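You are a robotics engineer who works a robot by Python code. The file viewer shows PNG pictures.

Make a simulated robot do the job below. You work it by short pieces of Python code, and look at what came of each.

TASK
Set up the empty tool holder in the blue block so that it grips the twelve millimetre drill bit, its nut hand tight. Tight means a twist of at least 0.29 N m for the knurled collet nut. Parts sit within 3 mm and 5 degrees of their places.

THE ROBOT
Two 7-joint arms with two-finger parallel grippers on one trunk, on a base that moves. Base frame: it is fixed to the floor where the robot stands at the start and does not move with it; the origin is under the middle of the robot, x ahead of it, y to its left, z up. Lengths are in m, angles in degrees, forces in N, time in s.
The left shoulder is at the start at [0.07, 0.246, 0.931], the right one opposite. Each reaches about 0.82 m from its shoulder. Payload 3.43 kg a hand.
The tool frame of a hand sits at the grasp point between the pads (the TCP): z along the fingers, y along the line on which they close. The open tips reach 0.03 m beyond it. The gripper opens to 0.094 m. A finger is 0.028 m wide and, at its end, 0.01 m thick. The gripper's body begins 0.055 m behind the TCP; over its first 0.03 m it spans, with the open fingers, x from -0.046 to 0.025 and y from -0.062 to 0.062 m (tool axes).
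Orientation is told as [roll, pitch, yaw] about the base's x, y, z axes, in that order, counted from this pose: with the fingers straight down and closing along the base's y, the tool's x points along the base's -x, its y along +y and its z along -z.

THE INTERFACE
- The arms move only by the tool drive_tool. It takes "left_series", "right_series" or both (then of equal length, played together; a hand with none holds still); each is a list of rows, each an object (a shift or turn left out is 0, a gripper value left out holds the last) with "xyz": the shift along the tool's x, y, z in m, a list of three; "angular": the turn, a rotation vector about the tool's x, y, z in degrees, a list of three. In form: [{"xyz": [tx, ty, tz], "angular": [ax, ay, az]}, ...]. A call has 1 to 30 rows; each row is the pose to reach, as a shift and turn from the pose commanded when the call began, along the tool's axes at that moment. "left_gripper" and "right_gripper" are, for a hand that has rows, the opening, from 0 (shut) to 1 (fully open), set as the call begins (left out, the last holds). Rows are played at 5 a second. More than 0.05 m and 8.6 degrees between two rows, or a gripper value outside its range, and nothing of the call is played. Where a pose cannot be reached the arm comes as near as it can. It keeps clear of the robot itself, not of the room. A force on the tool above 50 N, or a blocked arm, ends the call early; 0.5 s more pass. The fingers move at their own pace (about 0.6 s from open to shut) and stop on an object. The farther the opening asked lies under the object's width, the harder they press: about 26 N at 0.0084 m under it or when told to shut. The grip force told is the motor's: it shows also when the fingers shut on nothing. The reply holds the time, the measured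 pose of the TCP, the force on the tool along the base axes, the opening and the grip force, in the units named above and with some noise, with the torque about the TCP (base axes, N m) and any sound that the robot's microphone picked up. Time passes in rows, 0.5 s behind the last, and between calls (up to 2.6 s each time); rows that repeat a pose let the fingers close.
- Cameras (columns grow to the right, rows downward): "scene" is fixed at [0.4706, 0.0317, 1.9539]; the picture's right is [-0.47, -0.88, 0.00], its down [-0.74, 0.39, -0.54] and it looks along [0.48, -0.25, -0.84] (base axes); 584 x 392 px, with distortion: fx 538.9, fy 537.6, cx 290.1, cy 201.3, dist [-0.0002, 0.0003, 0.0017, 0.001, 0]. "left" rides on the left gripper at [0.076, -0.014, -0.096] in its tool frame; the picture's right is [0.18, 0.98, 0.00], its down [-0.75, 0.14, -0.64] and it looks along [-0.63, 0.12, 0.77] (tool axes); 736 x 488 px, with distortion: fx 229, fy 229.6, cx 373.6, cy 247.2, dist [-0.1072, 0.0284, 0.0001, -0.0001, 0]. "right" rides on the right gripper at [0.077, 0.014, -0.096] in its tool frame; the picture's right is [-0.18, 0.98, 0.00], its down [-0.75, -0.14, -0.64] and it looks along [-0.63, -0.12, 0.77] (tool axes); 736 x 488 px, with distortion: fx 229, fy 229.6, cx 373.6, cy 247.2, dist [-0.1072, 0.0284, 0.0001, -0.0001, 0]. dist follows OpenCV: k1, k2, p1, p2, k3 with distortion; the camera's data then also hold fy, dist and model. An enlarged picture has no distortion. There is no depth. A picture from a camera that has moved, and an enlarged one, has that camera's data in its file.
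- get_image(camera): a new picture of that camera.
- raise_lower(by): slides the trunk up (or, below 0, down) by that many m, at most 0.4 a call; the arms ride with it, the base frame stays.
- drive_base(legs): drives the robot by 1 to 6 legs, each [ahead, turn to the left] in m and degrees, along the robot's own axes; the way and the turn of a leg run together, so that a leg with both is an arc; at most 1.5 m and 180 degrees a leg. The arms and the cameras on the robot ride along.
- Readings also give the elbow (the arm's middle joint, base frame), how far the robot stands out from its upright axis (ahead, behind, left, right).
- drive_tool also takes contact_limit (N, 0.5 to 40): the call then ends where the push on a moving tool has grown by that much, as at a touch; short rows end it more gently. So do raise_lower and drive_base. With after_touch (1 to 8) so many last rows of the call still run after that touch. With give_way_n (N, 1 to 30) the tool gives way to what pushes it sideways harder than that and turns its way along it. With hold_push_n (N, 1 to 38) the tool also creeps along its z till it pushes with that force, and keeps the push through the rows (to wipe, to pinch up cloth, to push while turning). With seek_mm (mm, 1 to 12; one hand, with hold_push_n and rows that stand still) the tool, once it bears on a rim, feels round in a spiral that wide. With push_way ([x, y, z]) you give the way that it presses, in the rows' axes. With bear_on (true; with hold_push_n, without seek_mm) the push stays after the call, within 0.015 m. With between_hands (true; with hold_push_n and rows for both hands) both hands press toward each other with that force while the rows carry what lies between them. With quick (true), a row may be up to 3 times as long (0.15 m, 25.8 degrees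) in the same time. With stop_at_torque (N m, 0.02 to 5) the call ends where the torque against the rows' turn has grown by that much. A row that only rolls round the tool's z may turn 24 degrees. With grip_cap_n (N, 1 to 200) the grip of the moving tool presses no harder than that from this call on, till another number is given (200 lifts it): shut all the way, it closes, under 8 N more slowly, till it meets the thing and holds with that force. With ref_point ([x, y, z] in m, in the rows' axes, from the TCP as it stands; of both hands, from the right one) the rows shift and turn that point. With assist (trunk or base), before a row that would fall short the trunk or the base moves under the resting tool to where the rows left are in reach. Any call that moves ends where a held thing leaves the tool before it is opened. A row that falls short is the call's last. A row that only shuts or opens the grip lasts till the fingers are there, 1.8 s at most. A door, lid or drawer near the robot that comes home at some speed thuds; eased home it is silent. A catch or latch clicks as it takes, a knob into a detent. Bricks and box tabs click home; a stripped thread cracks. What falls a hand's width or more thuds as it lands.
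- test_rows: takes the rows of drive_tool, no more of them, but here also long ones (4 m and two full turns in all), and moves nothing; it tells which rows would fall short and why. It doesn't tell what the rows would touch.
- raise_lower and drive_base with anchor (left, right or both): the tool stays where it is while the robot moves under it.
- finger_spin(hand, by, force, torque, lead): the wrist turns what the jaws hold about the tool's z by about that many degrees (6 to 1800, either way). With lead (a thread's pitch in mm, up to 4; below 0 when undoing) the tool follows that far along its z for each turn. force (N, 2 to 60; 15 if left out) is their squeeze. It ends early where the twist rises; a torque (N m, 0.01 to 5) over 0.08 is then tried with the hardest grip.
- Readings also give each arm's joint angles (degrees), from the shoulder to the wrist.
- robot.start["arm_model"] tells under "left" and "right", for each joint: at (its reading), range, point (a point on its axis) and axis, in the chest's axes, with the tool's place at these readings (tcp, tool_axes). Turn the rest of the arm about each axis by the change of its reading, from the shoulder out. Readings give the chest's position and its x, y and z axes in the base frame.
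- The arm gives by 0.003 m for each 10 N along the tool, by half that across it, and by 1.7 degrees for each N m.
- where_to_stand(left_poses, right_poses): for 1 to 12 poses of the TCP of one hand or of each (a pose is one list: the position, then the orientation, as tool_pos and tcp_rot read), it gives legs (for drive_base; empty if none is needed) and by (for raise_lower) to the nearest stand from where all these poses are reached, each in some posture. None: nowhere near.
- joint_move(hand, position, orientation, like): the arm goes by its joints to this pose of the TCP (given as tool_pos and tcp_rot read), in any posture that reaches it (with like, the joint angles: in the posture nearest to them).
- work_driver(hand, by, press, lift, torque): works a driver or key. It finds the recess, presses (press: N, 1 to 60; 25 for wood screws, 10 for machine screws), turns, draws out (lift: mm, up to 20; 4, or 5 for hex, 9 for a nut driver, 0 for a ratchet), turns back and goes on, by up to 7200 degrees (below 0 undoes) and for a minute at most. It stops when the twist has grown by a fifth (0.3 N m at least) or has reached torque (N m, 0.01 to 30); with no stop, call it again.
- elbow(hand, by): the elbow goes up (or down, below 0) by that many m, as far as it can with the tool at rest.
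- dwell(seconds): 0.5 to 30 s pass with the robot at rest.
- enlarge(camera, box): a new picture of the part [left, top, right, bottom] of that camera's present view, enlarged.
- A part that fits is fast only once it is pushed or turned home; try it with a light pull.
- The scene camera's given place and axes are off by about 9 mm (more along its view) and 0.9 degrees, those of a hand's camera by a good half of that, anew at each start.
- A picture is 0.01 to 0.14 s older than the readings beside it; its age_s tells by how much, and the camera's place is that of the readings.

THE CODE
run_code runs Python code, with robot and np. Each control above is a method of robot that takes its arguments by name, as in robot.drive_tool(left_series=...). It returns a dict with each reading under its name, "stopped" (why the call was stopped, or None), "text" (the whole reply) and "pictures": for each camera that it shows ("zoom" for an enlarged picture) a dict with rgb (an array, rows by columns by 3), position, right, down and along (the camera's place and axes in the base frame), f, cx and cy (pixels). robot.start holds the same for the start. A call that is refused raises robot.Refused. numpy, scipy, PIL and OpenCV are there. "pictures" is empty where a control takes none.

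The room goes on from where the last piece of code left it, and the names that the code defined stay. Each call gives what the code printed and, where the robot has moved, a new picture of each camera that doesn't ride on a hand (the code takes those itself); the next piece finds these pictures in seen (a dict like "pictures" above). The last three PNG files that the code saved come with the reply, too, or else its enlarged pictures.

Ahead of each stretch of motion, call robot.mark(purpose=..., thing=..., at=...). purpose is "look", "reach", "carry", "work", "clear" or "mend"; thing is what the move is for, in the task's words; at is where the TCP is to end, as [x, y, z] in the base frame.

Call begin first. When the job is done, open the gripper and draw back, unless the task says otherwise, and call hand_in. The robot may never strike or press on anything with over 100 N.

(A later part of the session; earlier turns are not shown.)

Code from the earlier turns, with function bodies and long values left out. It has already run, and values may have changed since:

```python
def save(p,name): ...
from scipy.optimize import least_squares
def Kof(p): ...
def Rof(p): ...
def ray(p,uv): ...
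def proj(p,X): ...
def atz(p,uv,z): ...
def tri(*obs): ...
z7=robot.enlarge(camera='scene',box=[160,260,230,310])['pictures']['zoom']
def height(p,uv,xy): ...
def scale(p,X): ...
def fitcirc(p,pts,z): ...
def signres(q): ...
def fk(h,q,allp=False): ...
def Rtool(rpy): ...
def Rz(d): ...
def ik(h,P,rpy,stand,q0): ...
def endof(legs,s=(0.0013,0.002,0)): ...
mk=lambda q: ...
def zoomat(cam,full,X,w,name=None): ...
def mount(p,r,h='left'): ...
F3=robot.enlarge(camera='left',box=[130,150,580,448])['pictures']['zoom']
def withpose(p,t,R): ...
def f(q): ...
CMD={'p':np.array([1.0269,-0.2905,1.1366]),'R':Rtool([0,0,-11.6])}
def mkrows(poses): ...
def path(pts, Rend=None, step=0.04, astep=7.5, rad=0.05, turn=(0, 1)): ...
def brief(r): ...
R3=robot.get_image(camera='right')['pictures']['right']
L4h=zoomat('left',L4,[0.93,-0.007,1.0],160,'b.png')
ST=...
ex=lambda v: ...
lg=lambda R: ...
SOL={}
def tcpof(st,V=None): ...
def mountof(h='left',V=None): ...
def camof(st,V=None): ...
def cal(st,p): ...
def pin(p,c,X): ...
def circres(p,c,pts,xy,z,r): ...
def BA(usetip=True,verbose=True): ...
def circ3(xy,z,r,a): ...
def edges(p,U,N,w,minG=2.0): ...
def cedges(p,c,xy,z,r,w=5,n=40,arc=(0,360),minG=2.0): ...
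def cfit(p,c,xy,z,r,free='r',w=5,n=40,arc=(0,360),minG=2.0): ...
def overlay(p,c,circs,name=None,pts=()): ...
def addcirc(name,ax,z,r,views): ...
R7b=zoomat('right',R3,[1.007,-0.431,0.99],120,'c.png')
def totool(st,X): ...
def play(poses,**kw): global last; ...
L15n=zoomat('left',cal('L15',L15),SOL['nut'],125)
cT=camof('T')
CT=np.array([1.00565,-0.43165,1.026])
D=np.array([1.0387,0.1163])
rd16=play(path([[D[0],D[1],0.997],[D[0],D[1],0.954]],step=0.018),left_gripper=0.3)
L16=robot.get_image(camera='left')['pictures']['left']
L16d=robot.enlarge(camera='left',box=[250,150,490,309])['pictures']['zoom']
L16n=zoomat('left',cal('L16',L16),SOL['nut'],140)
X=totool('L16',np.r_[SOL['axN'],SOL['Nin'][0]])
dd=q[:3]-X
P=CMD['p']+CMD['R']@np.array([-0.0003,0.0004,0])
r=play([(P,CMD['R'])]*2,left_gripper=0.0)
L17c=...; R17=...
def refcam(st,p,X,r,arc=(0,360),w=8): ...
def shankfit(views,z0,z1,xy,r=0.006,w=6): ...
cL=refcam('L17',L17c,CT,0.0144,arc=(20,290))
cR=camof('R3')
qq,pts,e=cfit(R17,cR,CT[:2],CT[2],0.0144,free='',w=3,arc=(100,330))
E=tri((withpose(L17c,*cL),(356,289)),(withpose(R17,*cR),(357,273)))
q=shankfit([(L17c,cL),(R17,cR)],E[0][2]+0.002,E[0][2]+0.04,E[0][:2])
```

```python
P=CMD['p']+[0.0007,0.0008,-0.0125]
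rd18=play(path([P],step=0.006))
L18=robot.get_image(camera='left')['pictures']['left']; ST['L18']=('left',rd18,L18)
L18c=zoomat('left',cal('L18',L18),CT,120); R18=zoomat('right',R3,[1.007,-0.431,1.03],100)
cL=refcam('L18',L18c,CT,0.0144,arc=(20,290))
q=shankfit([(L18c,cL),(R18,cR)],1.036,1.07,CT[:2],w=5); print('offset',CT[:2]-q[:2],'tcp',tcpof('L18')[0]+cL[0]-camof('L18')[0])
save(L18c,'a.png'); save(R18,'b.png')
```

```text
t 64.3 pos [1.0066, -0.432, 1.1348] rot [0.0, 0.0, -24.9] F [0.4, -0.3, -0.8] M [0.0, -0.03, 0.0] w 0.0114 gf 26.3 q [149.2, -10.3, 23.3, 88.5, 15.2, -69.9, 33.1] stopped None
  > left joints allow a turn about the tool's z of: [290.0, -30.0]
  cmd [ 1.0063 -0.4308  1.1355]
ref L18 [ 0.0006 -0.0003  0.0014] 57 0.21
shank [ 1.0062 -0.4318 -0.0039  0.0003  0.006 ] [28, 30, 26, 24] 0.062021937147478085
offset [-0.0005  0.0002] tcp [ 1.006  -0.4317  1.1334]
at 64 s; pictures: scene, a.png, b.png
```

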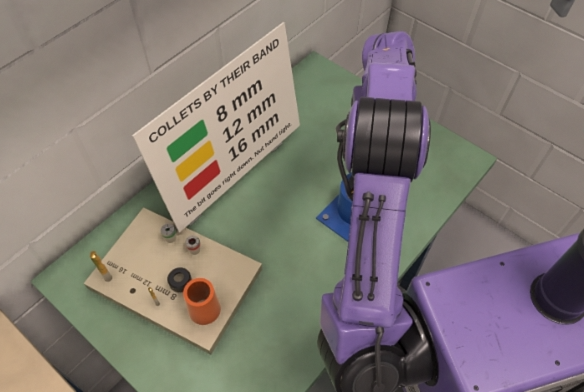

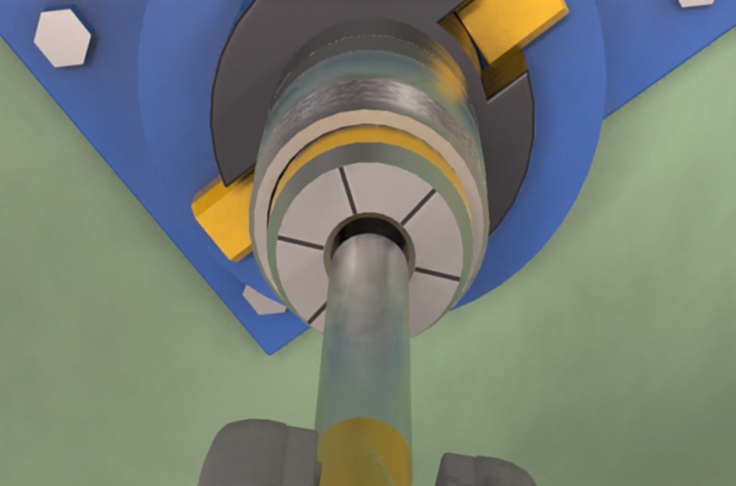

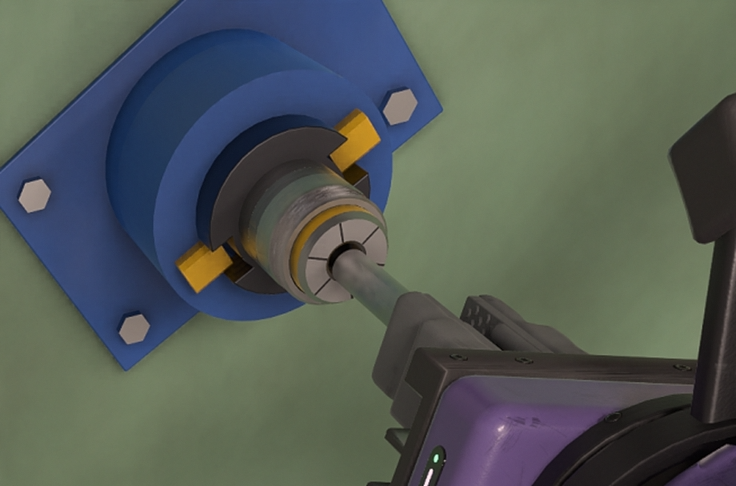

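```python
P=CMD['p']+[-0.0004,0.0001,0]
dz=np.cumsum([2,2,2,2,3,4,5,5,5,5,5,5,4,3,2,2,1.5,1.5,1.5,1.5,1.5])/1000
rd19=play([(P-[0,0,d],CMD['R']) for d in dz],contact_limit=8)
L19=robot.get_image(camera='left')['pictures']['left']; ST['L19']=('left',rd19,L19)
L19c=zoomat('left',cal('L19',L19),CT,150,'a.png'); R19=zoomat('right',R3,[1.007,-0.431,1.03],100,'b.png')
L19d=robot.enlarge(camera='left',box=[250,150,490,309])['pictures']['zoom']; save(L19d,'c.png')
cL=refcam('L19',L19c,CT,0.0144,arc=(40,270)); tt=tcpof('L19')[0]+cL[0]-camof('L19')[0]; print('tcp',tt,'depth',CT[2]-(tt[2]-0.1033))
```

```text
t 68.8 pos [1.0056, -0.4317, 1.0798] rot [0.0, 0.1, -24.9] F [0.5, -0.6, 0.4] M [0.0, -0.03, -0.02] w 0.0114 gf 26.0 q [144.4, -12.3, 21.9, 90.6, 12.3, -61.1, 30.3] stopped stopped in row 20 (left hand): the force on the tool changed by as much as was asked; the commanded pose now lies on the row's line, as far along as the tool got
  > left joints allow a turn about the tool's z of: [290.0, -10.0]
  > stopped in row 20 (left hand): the force on the tool changed by as much as was asked; the commanded pose now lies on the row's line, as far along as the tool got
  cmd [ 1.0059 -0.4307  1.0798]
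ref L19 [ 0.0002 -0.0005  0.0005] 47 0.23
tcp [ 1.0054 -0.4312  1.0793] depth 0.05004485840026085
at 69 s; pictures: scene, a.png, b.png, c.png
```

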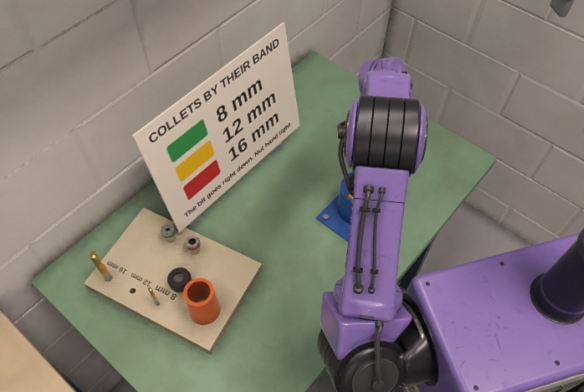

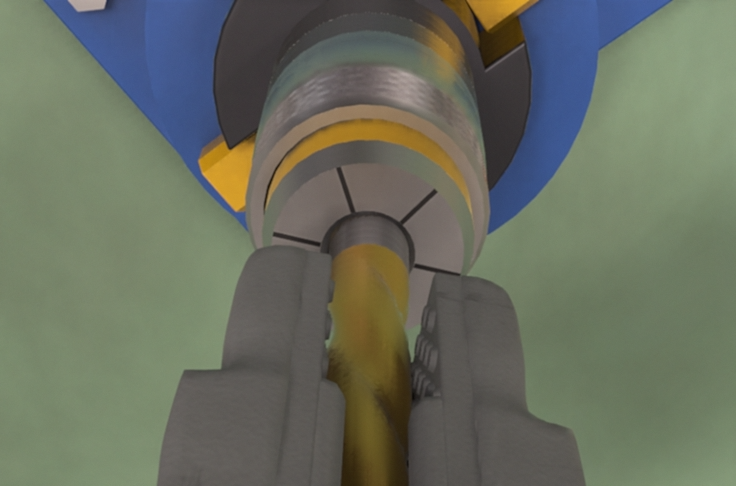

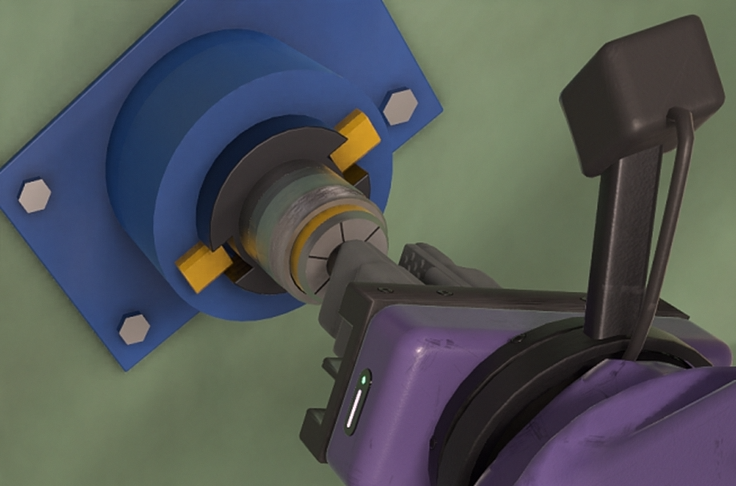

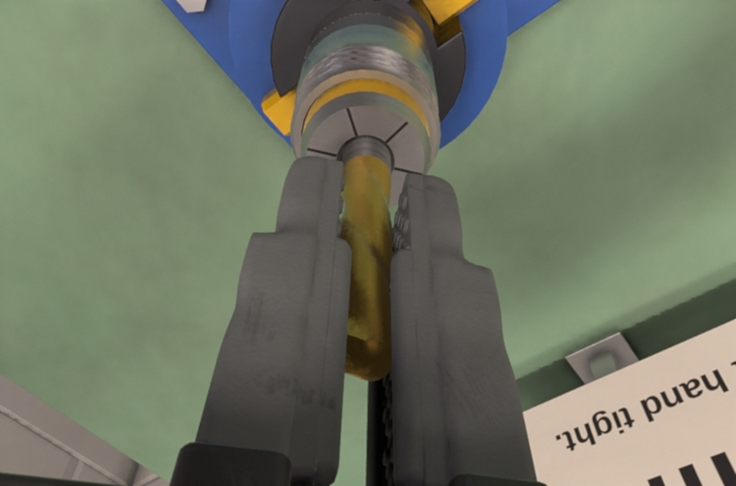

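```python
# bottom of the holder's bore from the earlier views
for s,p,ax,top in [('L4',L4h,'axH','Hin'),('S',z7,'axH','Hin')]:
    c=camof(s); d=SOL[ax]-c[0][:2]; a0=np.degrees(np.arctan2(d[1],d[0]))
    for dep in (0.03,0.04):
        q,pts,e=cfit(p,c,SOL[ax],SOL[top][0]-dep,0.009,w=6,arc=(a0-80,a0+80),minG=0.5); u=d/np.linalg.norm(d)
        print(s,dep,q,len(pts),e,'depth',dep-np.dot(q[:2]-SOL[ax],u)*(c[0][2]-q[2])/np.linalg.norm(d))
X=tri((cal('L7',F3),(134,240)),(cal('R3',R7b),(401,338))); print('rail corner',totool('L7',X[0]),X[1])
# nut shape
c=camof('L15'); N=SOL['axN'].copy(); zN=SOL['Nin'][0]
q,pts,e=cfit(L15n,c,N,zN,0.0235,w=8); print('nut top face',q,len(pts),e)
q2,pts,e=cfit(L15n,c,N,zN-0.003,0.026,w=8); print('nut chamfer',q2,len(pts),e)
overlay(L15n,c,[(q[:2],q[2],q[3]),(q2[:2],q2[2],q2[3]),(N,0.872,q2[3]),(N,zN-0.004,0.0109)],'a.png');
for y in (-25,-10,0,15): print(y,(np.array([0.9281,-0.0045,0.967])-np.r_[N,0.914])@Rtool([0,0,y]))
```

```text
L4 0.03 [ 0.928  -0.0045  1.0112  0.0087] 40 0.12 depth 0.03003777932136424
L4 0.04 [ 0.9282 -0.0045  1.0012  0.0087] 37 0.14 depth 0.03974001737678012
S 0.03 [ 0.9281 -0.0044  1.0112  0.0087] 40 0.04 depth 0.02989625373361469
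S 0.04 [ 0.9282 -0.0044  1.0012  0.0087] 37 0.32 depth 0.03975094884321827
rail corner [ 0.0237 -0.0458 -0.0593] [0.0002, 0.0002]
nut top face [1.0097 0.0196 0.899  0.0244] 39 0.36
nut chamfer [1.0103 0.0179 0.896  0.0248] 39 0.34
-25 [ 0.0654 -0.0546 -0.053 ]
-10 [ 0.0773 -0.0358 -0.053 ]
0 [ 0.0824 -0.0218 -0.053 ]
15 [ 0.0852  0.0002 -0.053 ]
at 69 s; pictures: a.png
```

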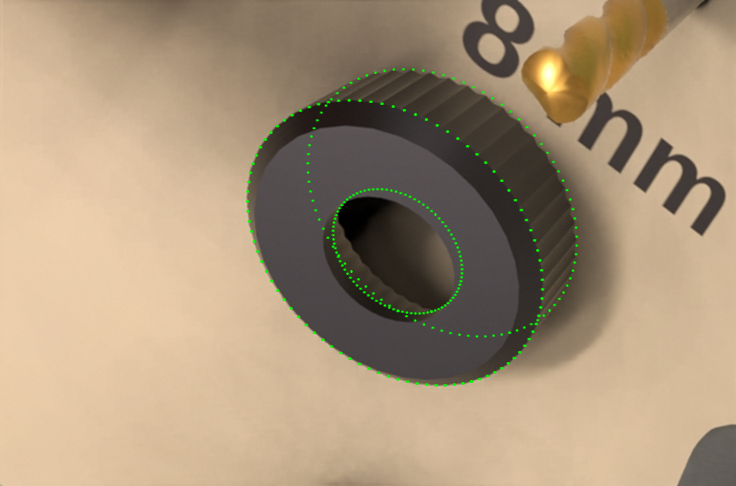

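```python
print(robot.test_rows(left_series=[{'angular':[0,0,-a]} for a in (20,40,60,80)])['text'])
CMD['p']=np.array([1.0057,-0.4310,1.0795]); P=CMD['p'].copy()
robot.mark(purpose='clear',thing='twelve millimetre drill bit',at=list(P))
r=play([(P,CMD['R'])],left_gripper=0.7)
L20c=zoomat('left',cal('L19',L19),CT,150,'c.png')
robot.mark(purpose='reach',thing='knurled collet nut',at=[N[0],N[1],0.914])
ps=path([[P[0],P[1],1.16],[N[0]+0.005,N[1]-0.01,1.03],[N[0],N[1],1.0],[N[0],N[1],0.945]],Rtool([0,0,-10]),step=0.04,rad=0.03,turn=(0.3,0.85))
t=robot.test_rows(left_series=mkrows(ps))['text']; print(len(ps),t)
if t.startswith('every') and r['left_width']>0.05:
    rd21=play(ps)
    L21=robot.get_image(camera='left')['pictures']['left']; ST['L21']=('left',rd21,L21)
    L21n=robot.enlarge(camera='left',box=[270,130,470,263])['pictures']['zoom']
    X=totool('L21',np.r_[N,zN]); qn,pts,e=cfit(L21n,cT,X[:2],X[2],0.0109,free='z',w=8); print(X,qn,len(pts),e)
    overlay(L21n,cT,[(qn[:2],qn[2],qn[3]),(qn[:2],qn[2]+0.003,0.025)],'a.png')
    S21h=robot.enlarge(camera='scene',box=[305,135,425,215])['pictures']['zoom']; save(S21h,'b.png')
    R21h=zoomat('right',R3,[1.007,-0.431,1.03],100)
```

```text
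every row is in reach
t 69.5 pos [1.0053, -0.4299, 1.0792] rot [0.1, 0.0, -24.9] F [-0.9, -0.8, 0.6] M [-0.01, -0.02, 0.0] w 0.0659 gf 0.1 q [144.4, -12.2, 21.8, 90.8, 12.2, -60.8, 30.2] stopped None
  > left_mean force: [-0.1, -0.06, -0.04]
  > left joints allow a turn about the tool's z of: [290.0, -10.0]
  cmd [ 1.0057 -0.431   1.0795]
20 every row is in reach
t 74.1 pos [1.0101, 0.0171, 0.9465] rot [0.2, -0.1, -10.0] F [-0.1, -0.6, 0.1] M [0.03, 0.0, 0.01] w 0.0659 gf 0.1 q [142.3, 34.5, -19.7, 102.4, -15.0, -36.7, -5.3] stopped None
  > left joints allow a turn about the tool's z of: [210.0, -230.0]
  cmd [1.0105 0.0173 0.945 ]
[-0.0003  0.0001  0.0475] [ 0.     -0.0005  0.0471  0.0109] 38 0.24
at 74 s; pictures: scene, c.png, a.png, b.png
```

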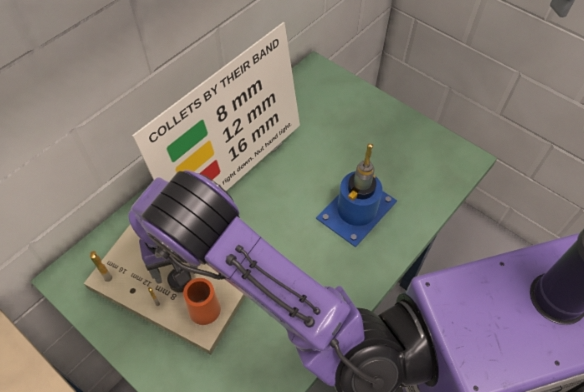

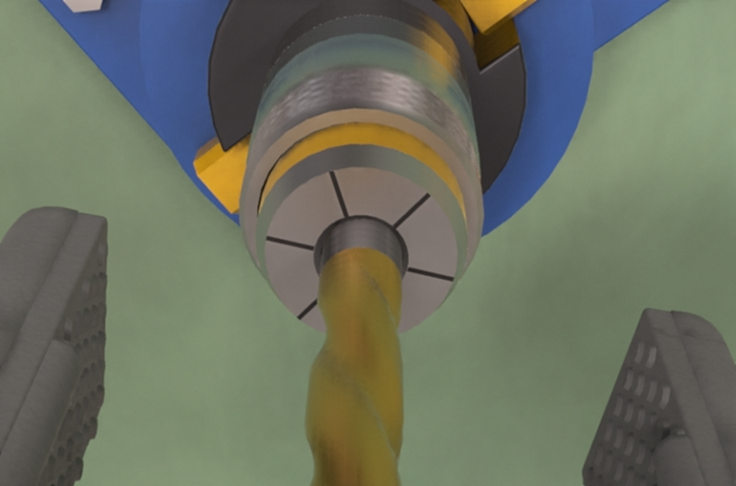

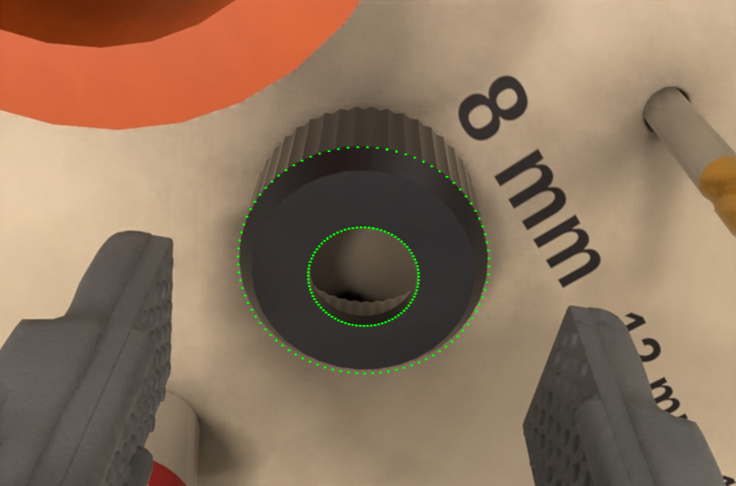

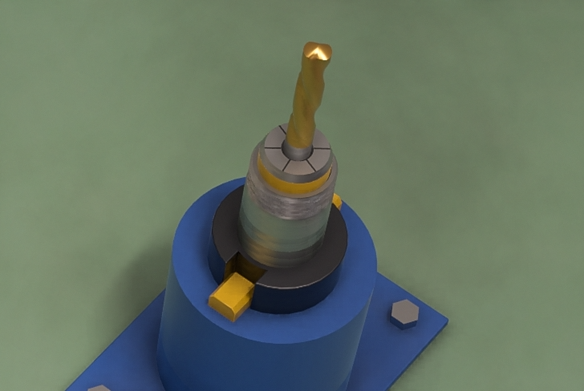

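```python
save(R21h,'b.png')
print('bit tip',height(cal('S',S21h),(318,46),CT))
a,pa,e=cfit(S21h,camof('S'),CT[:2],CT[2],0.0144,free='',w=3); b,pb,e2=cfit(R21h,camof('R3'),CT[:2],CT[2],0.0144,free='',w=3); print(a,b)
P=CMD['p']+CMD['R']@np.array([0,-0.0003,0.0471-0.0155])
rd22=play(path([P],step=0.012),contact_limit=6)
L22n=robot.enlarge(camera='left',box=[265,160,485,306])['pictures']['zoom']
qn,pts,e=cfit(L22n,cT,[0,0],0.015,0.0109,free='z',w=10); print(qn,len(pts),e)
overlay(L22n,cT,[(qn[:2],qn[2],qn[3]),(qn[:2],qn[2]+0.003,0.025)],'a.png');
```

```text
bit tip (array([ 1.0056, -0.4317,  1.0967]), np.float64(4.2686580396763654e-05))
[ 1.0054 -0.4315  1.026   0.0144] [ 1.0054 -0.4317  1.026   0.0144]
t 76.0 pos [1.0099, 0.017, 0.9156] rot [0.2, -0.1, -10.0] F [0.1, 0.8, 0.3] M [0.04, 0.0, 0.0] w 0.0659 gf 0.1 q [136.4, 35.8, -17.5, 100.3, -16.1, -33.0, -6.1] stopped None
  > left joints allow a turn about the tool's z of: [210.0, -230.0]
  cmd [1.0104 0.017  0.9134]
[-0.0002 -0.0001  0.0165  0.0109] 37 0.3
at 76 s; pictures: scene, b.png, a.png
```

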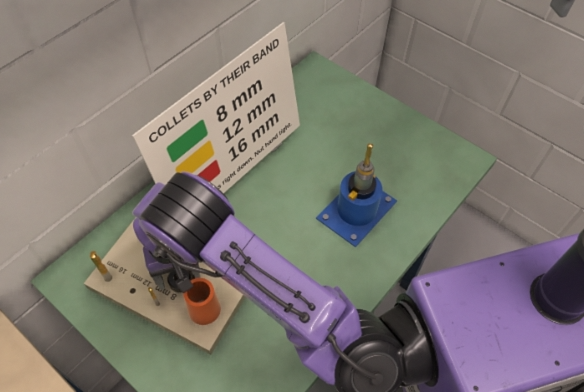

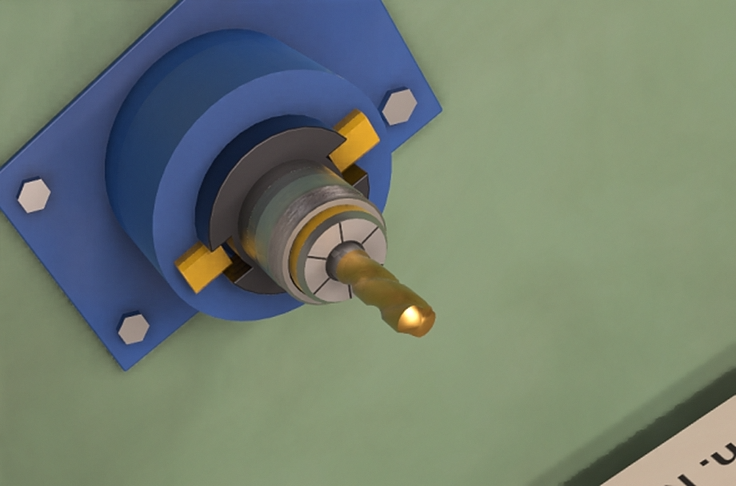

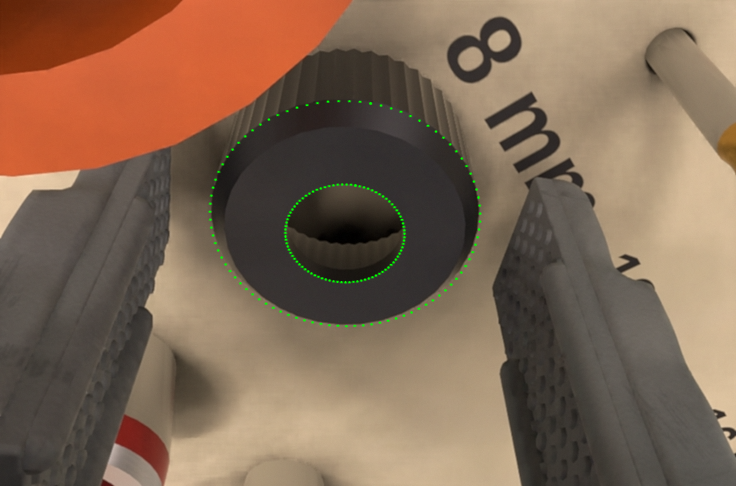

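```python
print(tri((cal('S',S21h),(318,46)),(cal('R3',R21h),(420,321))))
CT=np.array([1.0054,-0.4316,1.026])
P=CMD['p']-[0,0,0.0012]
r=play([(P,CMD['R'])]*2,left_gripper=0.0)
if 0.045<r['left_width']<0.053:
    robot.mark(purpose='carry',thing='knurled collet nut',at=[CT[0],CT[1],1.05])
    ps=path([[P[0],P[1],1.05],[CT[0],CT[1]+0.06,1.168],[CT[0],CT[1]+0.0005,1.168],[CT[0],CT[1]+0.0005,1.149]],Rtool([0,0,-10]),step=0.04,rad=0.04)
    t=robot.test_rows(left_series=mkrows(ps+[([CT[0],CT[1],1.045],Rtool([0,0,-10]))]))['text']; print(len(ps),t)
    if t.startswith('every'):
        rd23=play(ps)
        L23=robot.get_image(camera='left')['pictures']['left']; ST['L23']=('left',rd23,L23)
        L23n=robot.enlarge(camera='left',box=[265,160,485,306])['pictures']['zoom']
        qn,pts,e=cfit(L23n,cT,[0,0],0.015,0.0109,free='z',w=10); print(qn,len(pts),e)
        overlay(L23n,cT,[(qn[:2],qn[2],qn[3]),(qn[:2],qn[2]+0.003,0.025),(qn[:2],qn[2]+0.027,0.025)],'a.png')
        L23c=zoomat('left',cal('L23',L23),CT,120,'b.png'); R23=zoomat('right',R3,[1.007,-0.431,1.06],110,'c.png')
        cL=refcam('L23',L23c,CT,0.0144,arc=(90,250)); tt=tcpof('L23')[0]+cL[0]-camof('L23')[0]; print('tcp',tt)
```

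```text
(array([ 1.0047, -0.4311,  1.0978]), [0.0002, 0.0002])
t 77.0 pos [1.0102, 0.0174, 0.9151] rot [0.2, -0.1, -10.0] F [-0.5, 0.0, 3.9] M [-0.05, -0.01, 0.03] w 0.0493 gf 25.6 q [136.2, 35.9, -17.4, 100.1, -16.1, -33.1, -6.2] stopped None
  > left joints allow a turn about the tool's z of: [210.0, -230.0]
  cmd [1.0104 0.017  0.9122]
20 every row is in reach
t 81.6 pos [1.0033, -0.4315, 1.1488] rot [0.2, -0.1, -10.0] F [-1.0, -0.8, -2.2] M [0.03, 0.0, 0.03] w 0.0493 gf 26.2 q [151.0, -10.1, 23.5, 88.6, 16.2, -71.7, 48.6] stopped None
  > left joints allow a turn about the tool's z of: [310.0, -30.0]
  cmd [ 1.0054 -0.4311  1.149 ]
[ 0.0002 -0.0001  0.0157  0.0109] 40 0.17
ref L23 [ 0.0002 -0.0008  0.0021] 60 0.21
tcp [ 1.0031 -0.4307  1.1467]
at 82 s; pictures: scene, a.png, b.png, c.png
```

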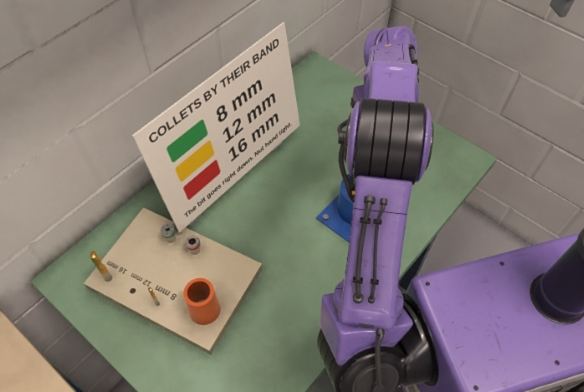

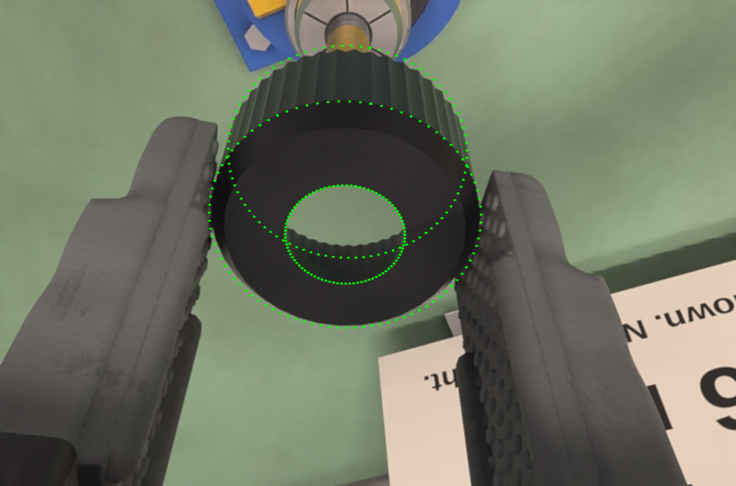

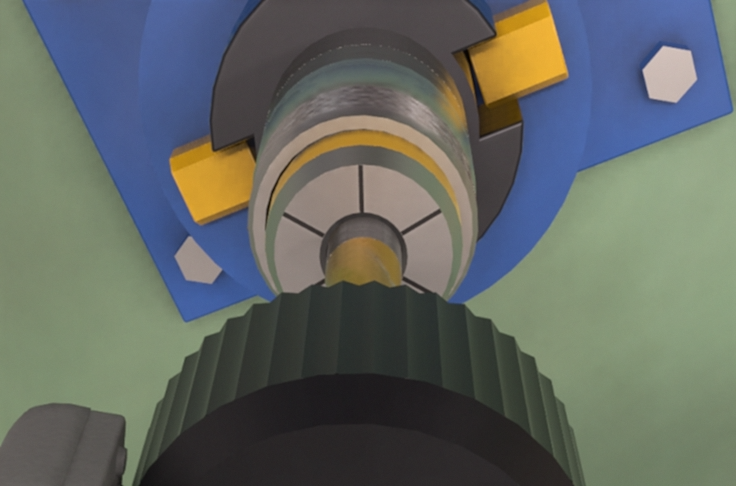

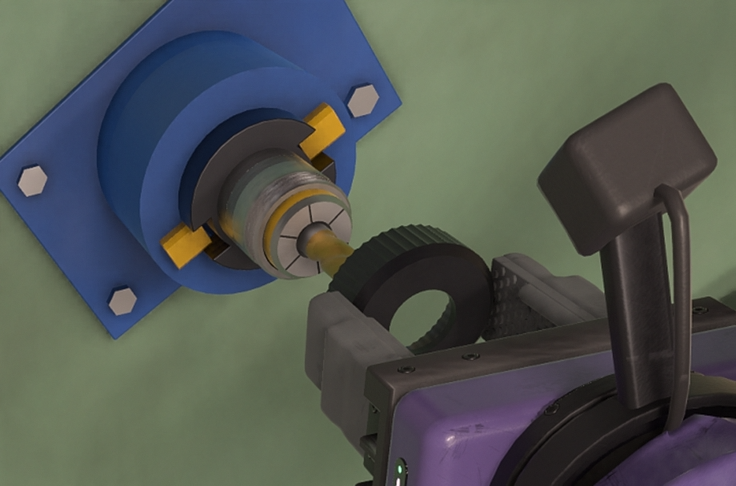

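```python
up=np.array([-0.010,0.007,1]); up/=np.linalg.norm(up)
Rn=ex(np.cross([0,0,1],up))@Rtool([0,0,-10])
axis_at=lambda z: np.array([1.0055,-0.4318,1.0137])+up*(z-1.0137)/up[2]
CMD['p']=np.array([1.0035,-0.4307,1.148]); CMD['R']=Rtool([0.2,-0.1,-10])
rd24=play(path([axis_at(1.132),axis_at(1.060)],Rn,step=0.014,rad=0.01,turn=(0,0.4)),contact_limit=6)
L24=robot.get_image(camera='left')['pictures']['left']; ST['L24']=('left',rd24,L24)
Bt=np.r_[SOL['axB'],SOL['Bout'][0]]
def tcp_from_block(st,full,name=None):
    p=zoomat('left',cal(st,full),Bt+[0,0,0.02],200); c=camof(st); d=c[0][:2]-Bt[:2]; a0=np.degrees(np.arctan2(d[1],d[0]))
    c2=refcam(st,p,Bt,0.0479,arc=(a0-110,a0+110)); 
    if name: overlay(p,c2,[(Bt[:2],Bt[2],0.0479)],name)
    return tcpof(st)[0]+c2[0]-c[0],p,c2
tt,L24b,c24=tcp_from_block('L24',L24,'a.png'); print('tcp',tt,'want',axis_at(tt[2]))
L24n=robot.enlarge(camera='left',box=[235,130,515,316])['pictures']['zoom']; save(L24n,'b.png')
R24=zoomat('right',R3,[1.007,-0.431,1.02],100,'c.png')
```

```text
t 85.8 pos [1.006, -0.4328, 1.0614] rot [-0.4, -0.5, -9.9] F [-0.7, 0.3, -0.8] M [0.02, 0.01, -0.01] w 0.0493 gf 25.7 q [142.0, -12.0, 22.0, 91.0, 9.6, -57.6, 45.2] stopped None
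  > left joints allow a turn about the tool's z of: [300.0, -10.0]
  cmd [ 1.005  -0.4315  1.06  ]
ref L24 [-0.0001 -0.0006  0.001 ] 47 0.2
tcp [ 1.0061 -0.4322  1.0604] want [ 1.005  -0.4315  1.0604]
at 86 s; pictures: scene, a.png, b.png, c.png
```

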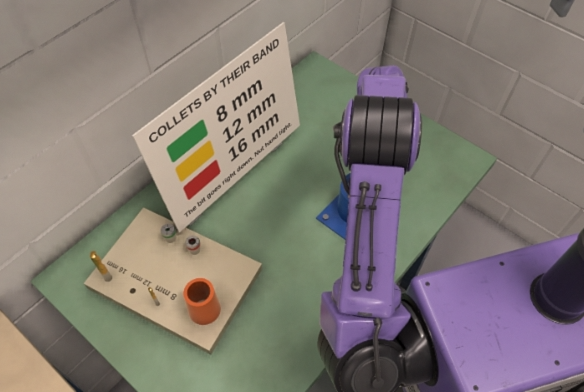

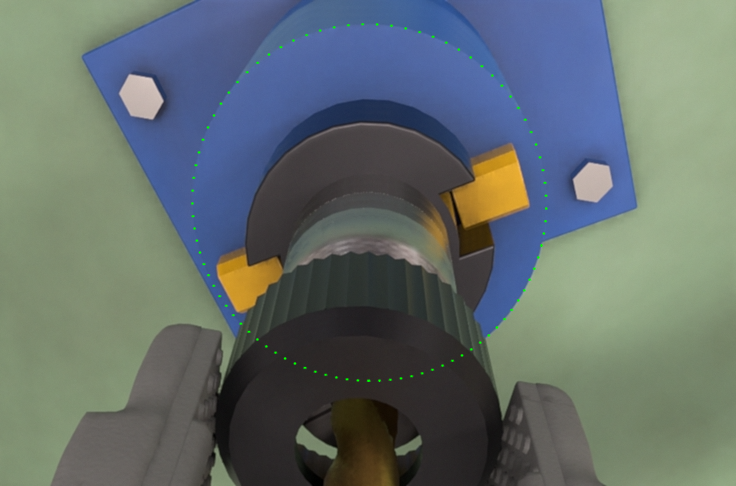

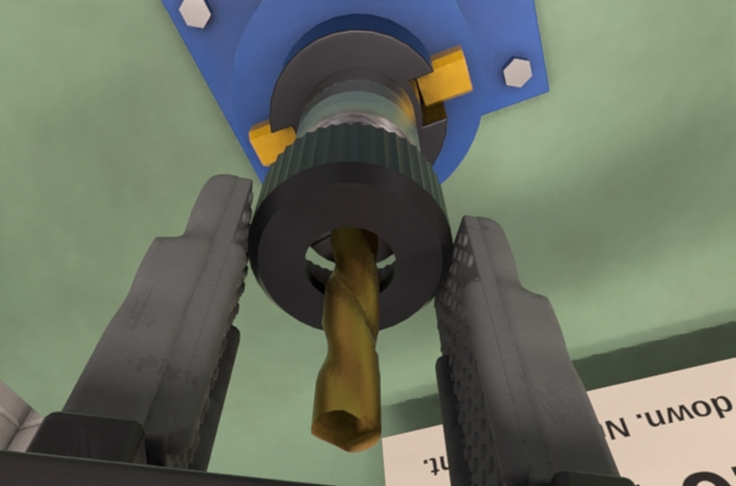

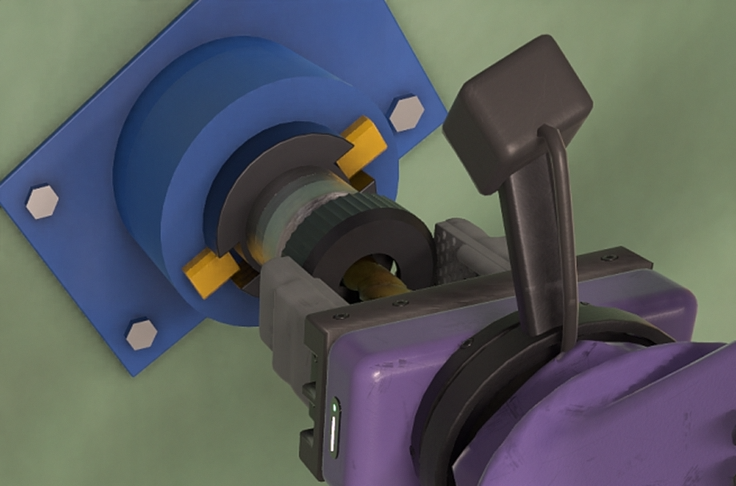

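```python
P=CMD['p']+[-0.0006,0.0005,0]
dz=np.cumsum([1,1.5,1.5,1.5,1.5,1.5,1.5,1.5,1.5,1.5,1.5,1.5])/1000
rd25=play([(P-up*d,CMD['R']) for d in dz],contact_limit=6)
L25=robot.get_image(camera='left')['pictures']['left']; ST['L25']=('left',rd25,L25)
tt,L25b,c25=tcp_from_block('L25',L25,'a.png'); print('tcp',tt,'want',axis_at(tt[2]))
L25n=robot.enlarge(camera='left',box=[235,130,515,316])['pictures']['zoom']; save(L25n,'b.png')
R25=zoomat('right',R3,[1.007,-0.431,1.02],100,'c.png')
```

```text
t 88.1 pos [1.0064, -0.4324, 1.0537] rot [-0.1, -0.5, -10.0] F [-0.4, 0.4, -0.5] M [0.02, -0.06, -0.03] w 0.0496 gf 26.3 q [141.3, -12.6, 21.7, 91.1, 9.2, -56.6, 45.1] stopped stopped in row 9 (left hand): the force on the tool changed by as much as was asked; the commanded pose now lies on the row's line, as far along as the tool got
  > left joints allow a turn about the tool's z of: [300.0, -10.0]
  > stopped in row 9 (left hand): the force on the tool changed by as much as was asked; the commanded pose now lies on the row's line, as far along as the tool got
  cmd [ 1.0045 -0.431   1.0537]
ref L25 [ 0.0009 -0.0006  0.0004] 47 0.15
tcp [ 1.0055 -0.4318  1.0533] want [ 1.0051 -0.4315  1.0533]
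at 88 s; pictures: scene, a.png, b.png, c.png
```

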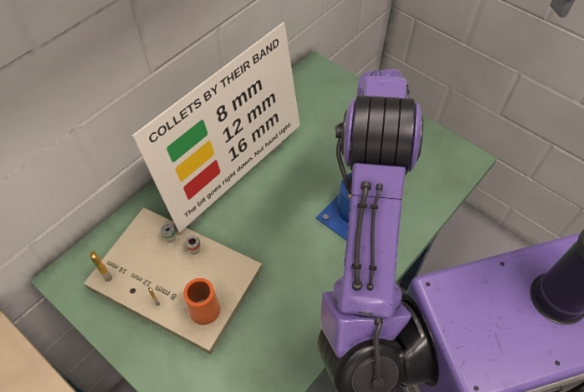

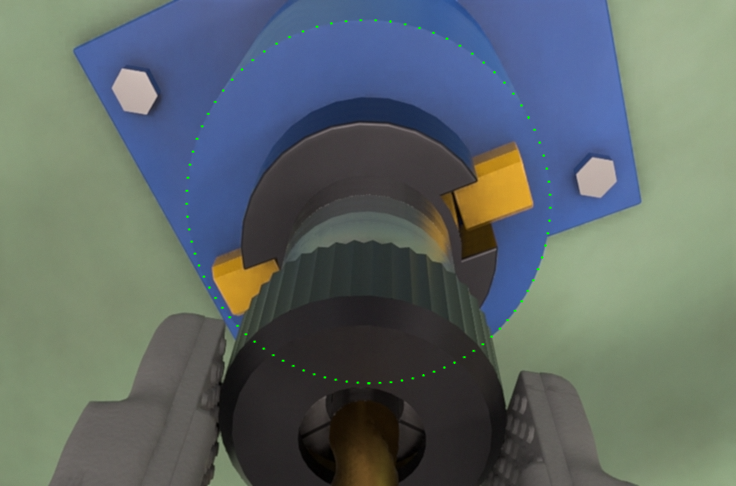

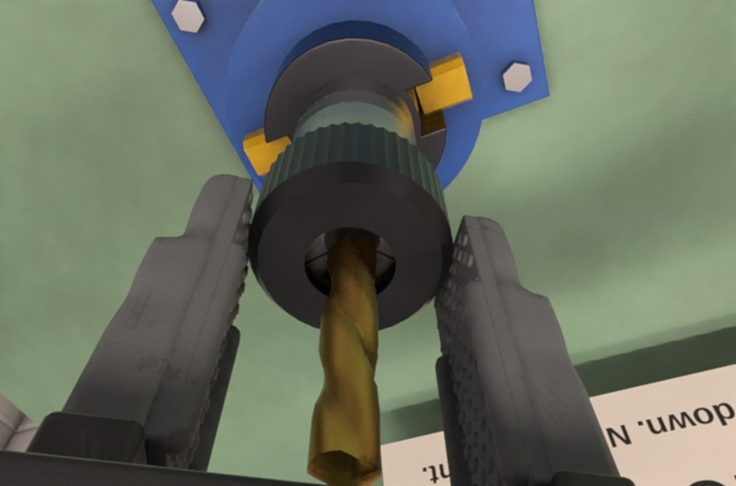

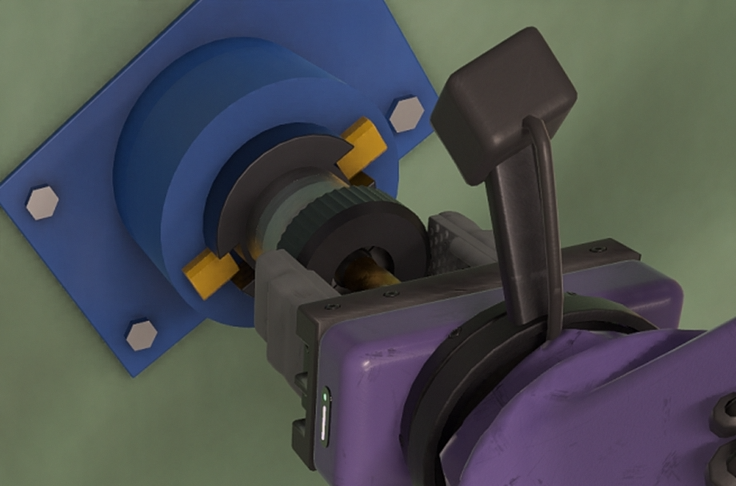

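```python
robot.mark(purpose='work',thing='knurled collet nut',at=[1.0055,-0.4318,1.046])
P=CMD['p']+[0.0004,-0.0003,0]
ps=[(P,CMD['R']@ex([0,0,np.radians(a)])) for a in (8,24,45,67,89,111,133,154,170,178)]
rd26=play(ps,hold_push_n=4,stop_at_torque=0.2)
L26=robot.get_image(camera='left')['pictures']['left']; ST['L26']=('left',rd26,L26)
tt,L26b,c26=tcp_from_block('L26',L26,'a.png'); print('tcp',tt,'want',axis_at(tt[2]))
L26n=robot.enlarge(camera='left',box=[235,130,515,316])['pictures']['zoom']; save(L26n,'b.png')
R26=zoomat('right',R3,[1.007,-0.431,1.02],100,'c.png')
for p in (L25n,L26n):
    q,pts,e=cfit(p,cT,[0.0002,0],0.0187,0.025,free='z',w=4,arc=(-100,100),minG=0.7); print(q,len(pts),e)
```

```text
t 90.7 pos [1.0056, -0.4305, 1.0525] rot [0.3, 0.4, 171.6] F [-5.0, 1.3, 2.8] M [0.01, 0.1, 0.05] w 0.0496 gf 25.8 q [120.7, 15.0, 52.7, 90.9, -36.3, -76.1, -96.7] stopped None
  > left joints allow a turn about the tool's z of: [120.0, -180.0]
  cmd [ 1.0049 -0.4313  1.0537]
ref L26 [-0.0007  0.001   0.    ] 52 0.23
tcp [ 1.0063 -0.4315  1.0525] want [ 1.0051 -0.4315  1.0525]
[-0.0004 -0.0001  0.0205  0.025 ] 35 0.31
[-0.0002 -0.      0.0204  0.025 ] 34 0.33
at 91 s; pictures: scene, a.png, b.png, c.png
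```

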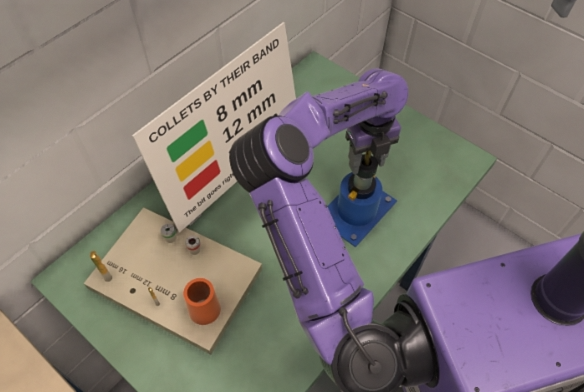

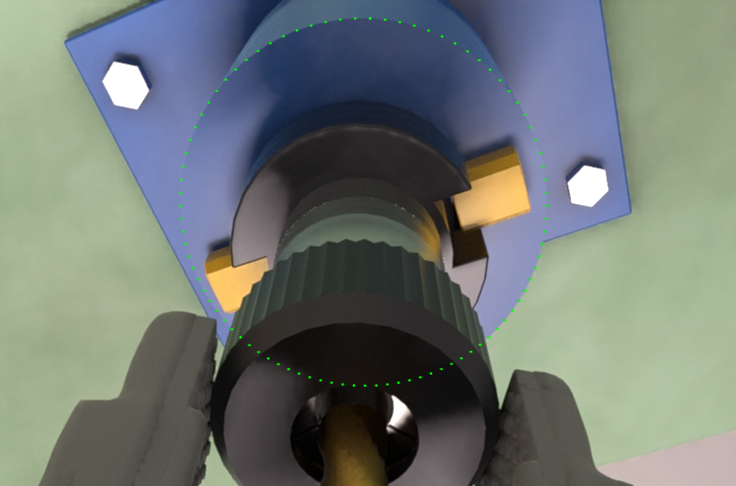

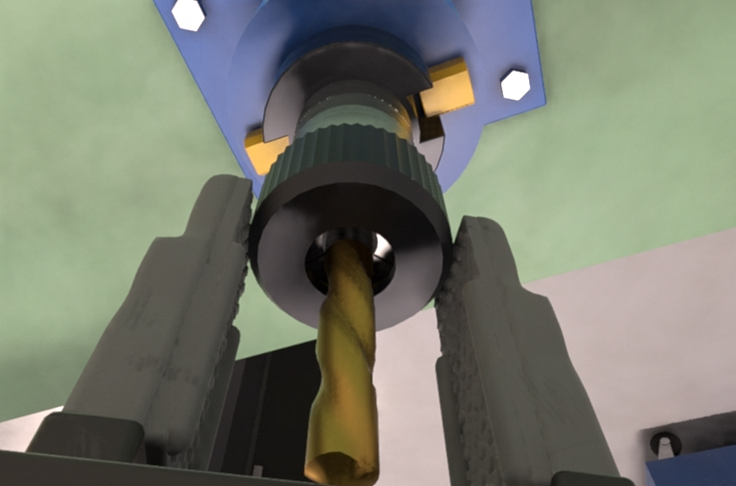

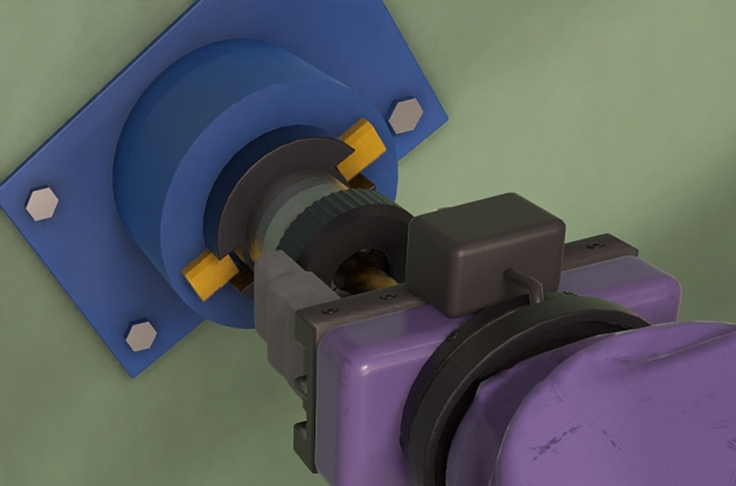

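```python
CMD['p'][2]=1.0515
P=CMD['p']+[-0.0007,0.0002,0.0004]
r=play([(CMD['p']+(P-CMD['p'])*min(1,a/36),CMD['R']@ex([0,0,np.radians(a)])) for a in (14,36,54,62)],stop_at_torque=0.2)
r=robot.finger_spin(hand='left',by=720,force=15,torque=0.42,lead=1.5); last=r; rd27=r; brief(r)
L27=robot.get_image(camera='left')['pictures']['left']; ST['L27']=('left',rd27,L27)
tt,L27b,c27=tcp_from_block('L27',L27,'a.png'); print('tcp',tt,'want',axis_at(tt[2]))
L27n=robot.enlarge(camera='left',box=[235,130,515,316])['pictures']['zoom']
R27=zoomat('right',R3,[1.007,-0.431,1.02],100,'c.png')
q,pts,e=cfit(L27n,cT,[0.0002,0],0.0204,0.025,free='z',w=7,arc=(-100,100),minG=0.7); print(q,len(pts),e,'nut edge z',tt[2]-q[2])
overlay(L27n,cT,[(q[:2],q[2],q[3])],'b.png');
```

```text
t 92.0 pos [1.0055, -0.4305, 1.0529] rot [0.1, 0.6, 110.2] F [-1.3, 2.0, -0.5] M [0.05, 0.24, 0.07] w 0.0496 gf 26.5 q [111.5, 20.7, 64.3, 91.3, -44.3, -85.9, -150.5] stopped None
  > left joints allow a turn about the tool's z of: [60.0, -250.0]
  cmd [ 1.0042 -0.4311  1.0519]
t 125.1 pos [1.0063, -0.4313, 1.0493] rot [0.4, 0.3, 109.8] F [-0.6, 0.0, 1.4] M [0.0, 0.01, 0.0] w 0.0745 gf 0.2 q [108.6, 21.6, 67.6, 90.8, -45.8, -89.0, -149.1] stopped None
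  > left_mean force: [-0.48, -0.39, -0.82]
  > fingers rolled: 720.0
  > strokes: 5
ref L27 [-0.0001  0.0013 -0.0003] 56 0.26
tcp [ 1.0064 -0.4326  1.0496] want [ 1.0051 -0.4315  1.0496]
[-0.0013 -0.0004  0.0213  0.025 ] 38 0.36 nut edge z 1.0283303648583368
at 125 s; pictures: scene, a.png, c.png, b.png
```

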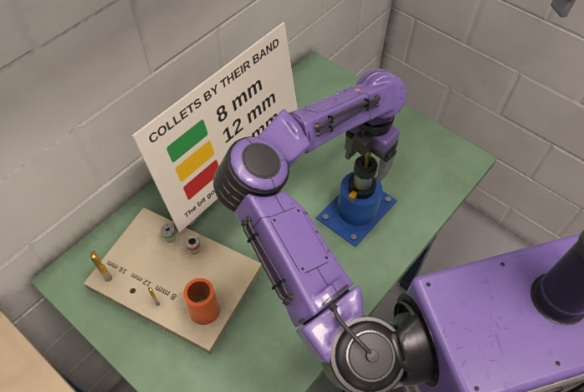

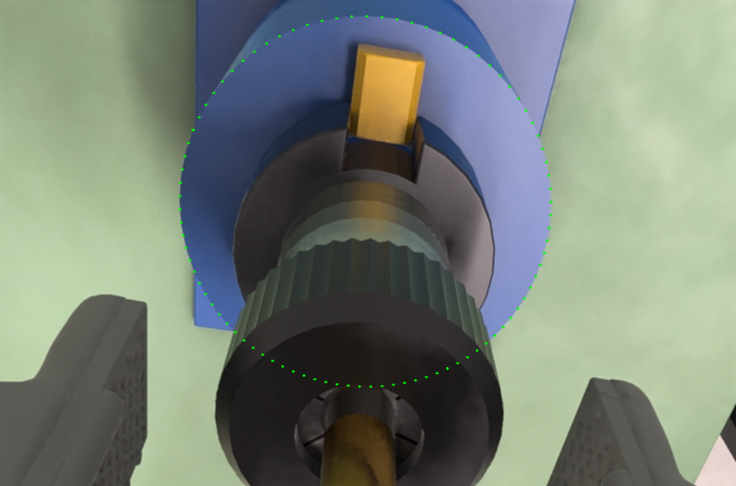

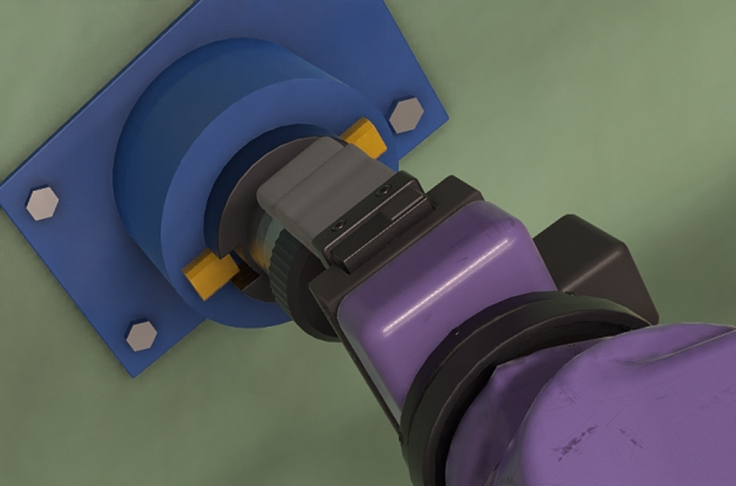

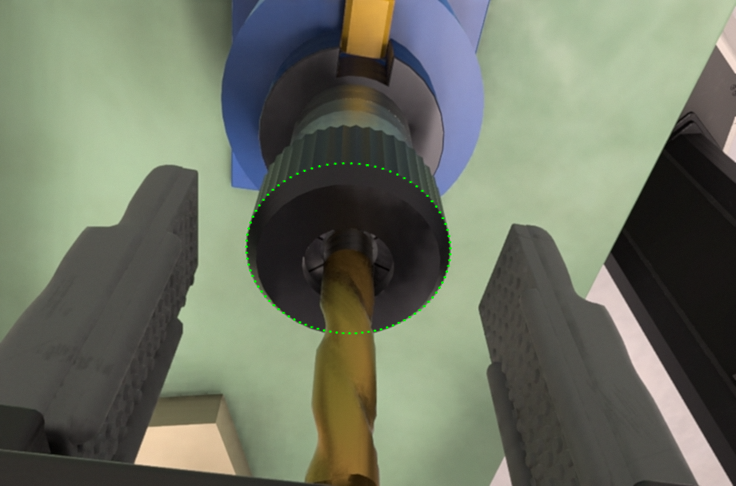

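```python
robot.mark(purpose='work',thing='knurled collet nut',at=[1.0055,-0.4318,1.046])
r=robot.finger_spin(hand='left',by=1440,force=15,torque=0.42,lead=1.5); last=r; rd28=r; brief(r)
L28=robot.get_image(camera='left')['pictures']['left']; ST['L28']=('left',rd28,L28)
tt,L28b,c28=tcp_from_block('L28',L28,'a.png'); print('tcp',tt,'want',axis_at(tt[2]))
L28n=robot.enlarge(camera='left',box=[235,130,515,316])['pictures']['zoom']
S28=robot.enlarge(camera='scene',box=[305,125,425,205])['pictures']['zoom']; save(S28,'c.png')
q,pts,e=cfit(L28n,cT,[0.0002,0],0.0204,0.025,free='z',w=7,arc=(-100,100),minG=0.7); print(q,len(pts),e,'nut edge z',tt[2]-q[2])
overlay(L28n,cT,[(q[:2],q[2],q[3])],'b.png');
```

```text
t 177.3 pos [1.0049, -0.4321, 1.0468] rot [-0.1, -0.4, -145.5] F [0.6, 0.2, -0.1] M [0.01, -0.03, 0.05] w 0.0743 gf 0.2 q [119.1, 15.4, 53.8, 90.6, -37.1, -77.0, -53.3] stopped the twist at the wrist rose to the torque asked for
  > left_mean force: [-0.24, 0.38, 0.03]
  > fingers rolled: 846.0
  > strokes: 8
  > stopped: the twist at the wrist rose to the torque asked for
ref L28 [-0.0021 -0.      0.0006] 34 0.34
tcp [ 1.007  -0.4321  1.0462] want [ 1.0052 -0.4316  1.0462]
[-0.0009 -0.0003  0.0221  0.025 ] 37 0.29 nut edge z 1.0241607863972315
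at 177 s; pictures: scene, a.png, c.png, b.png
```

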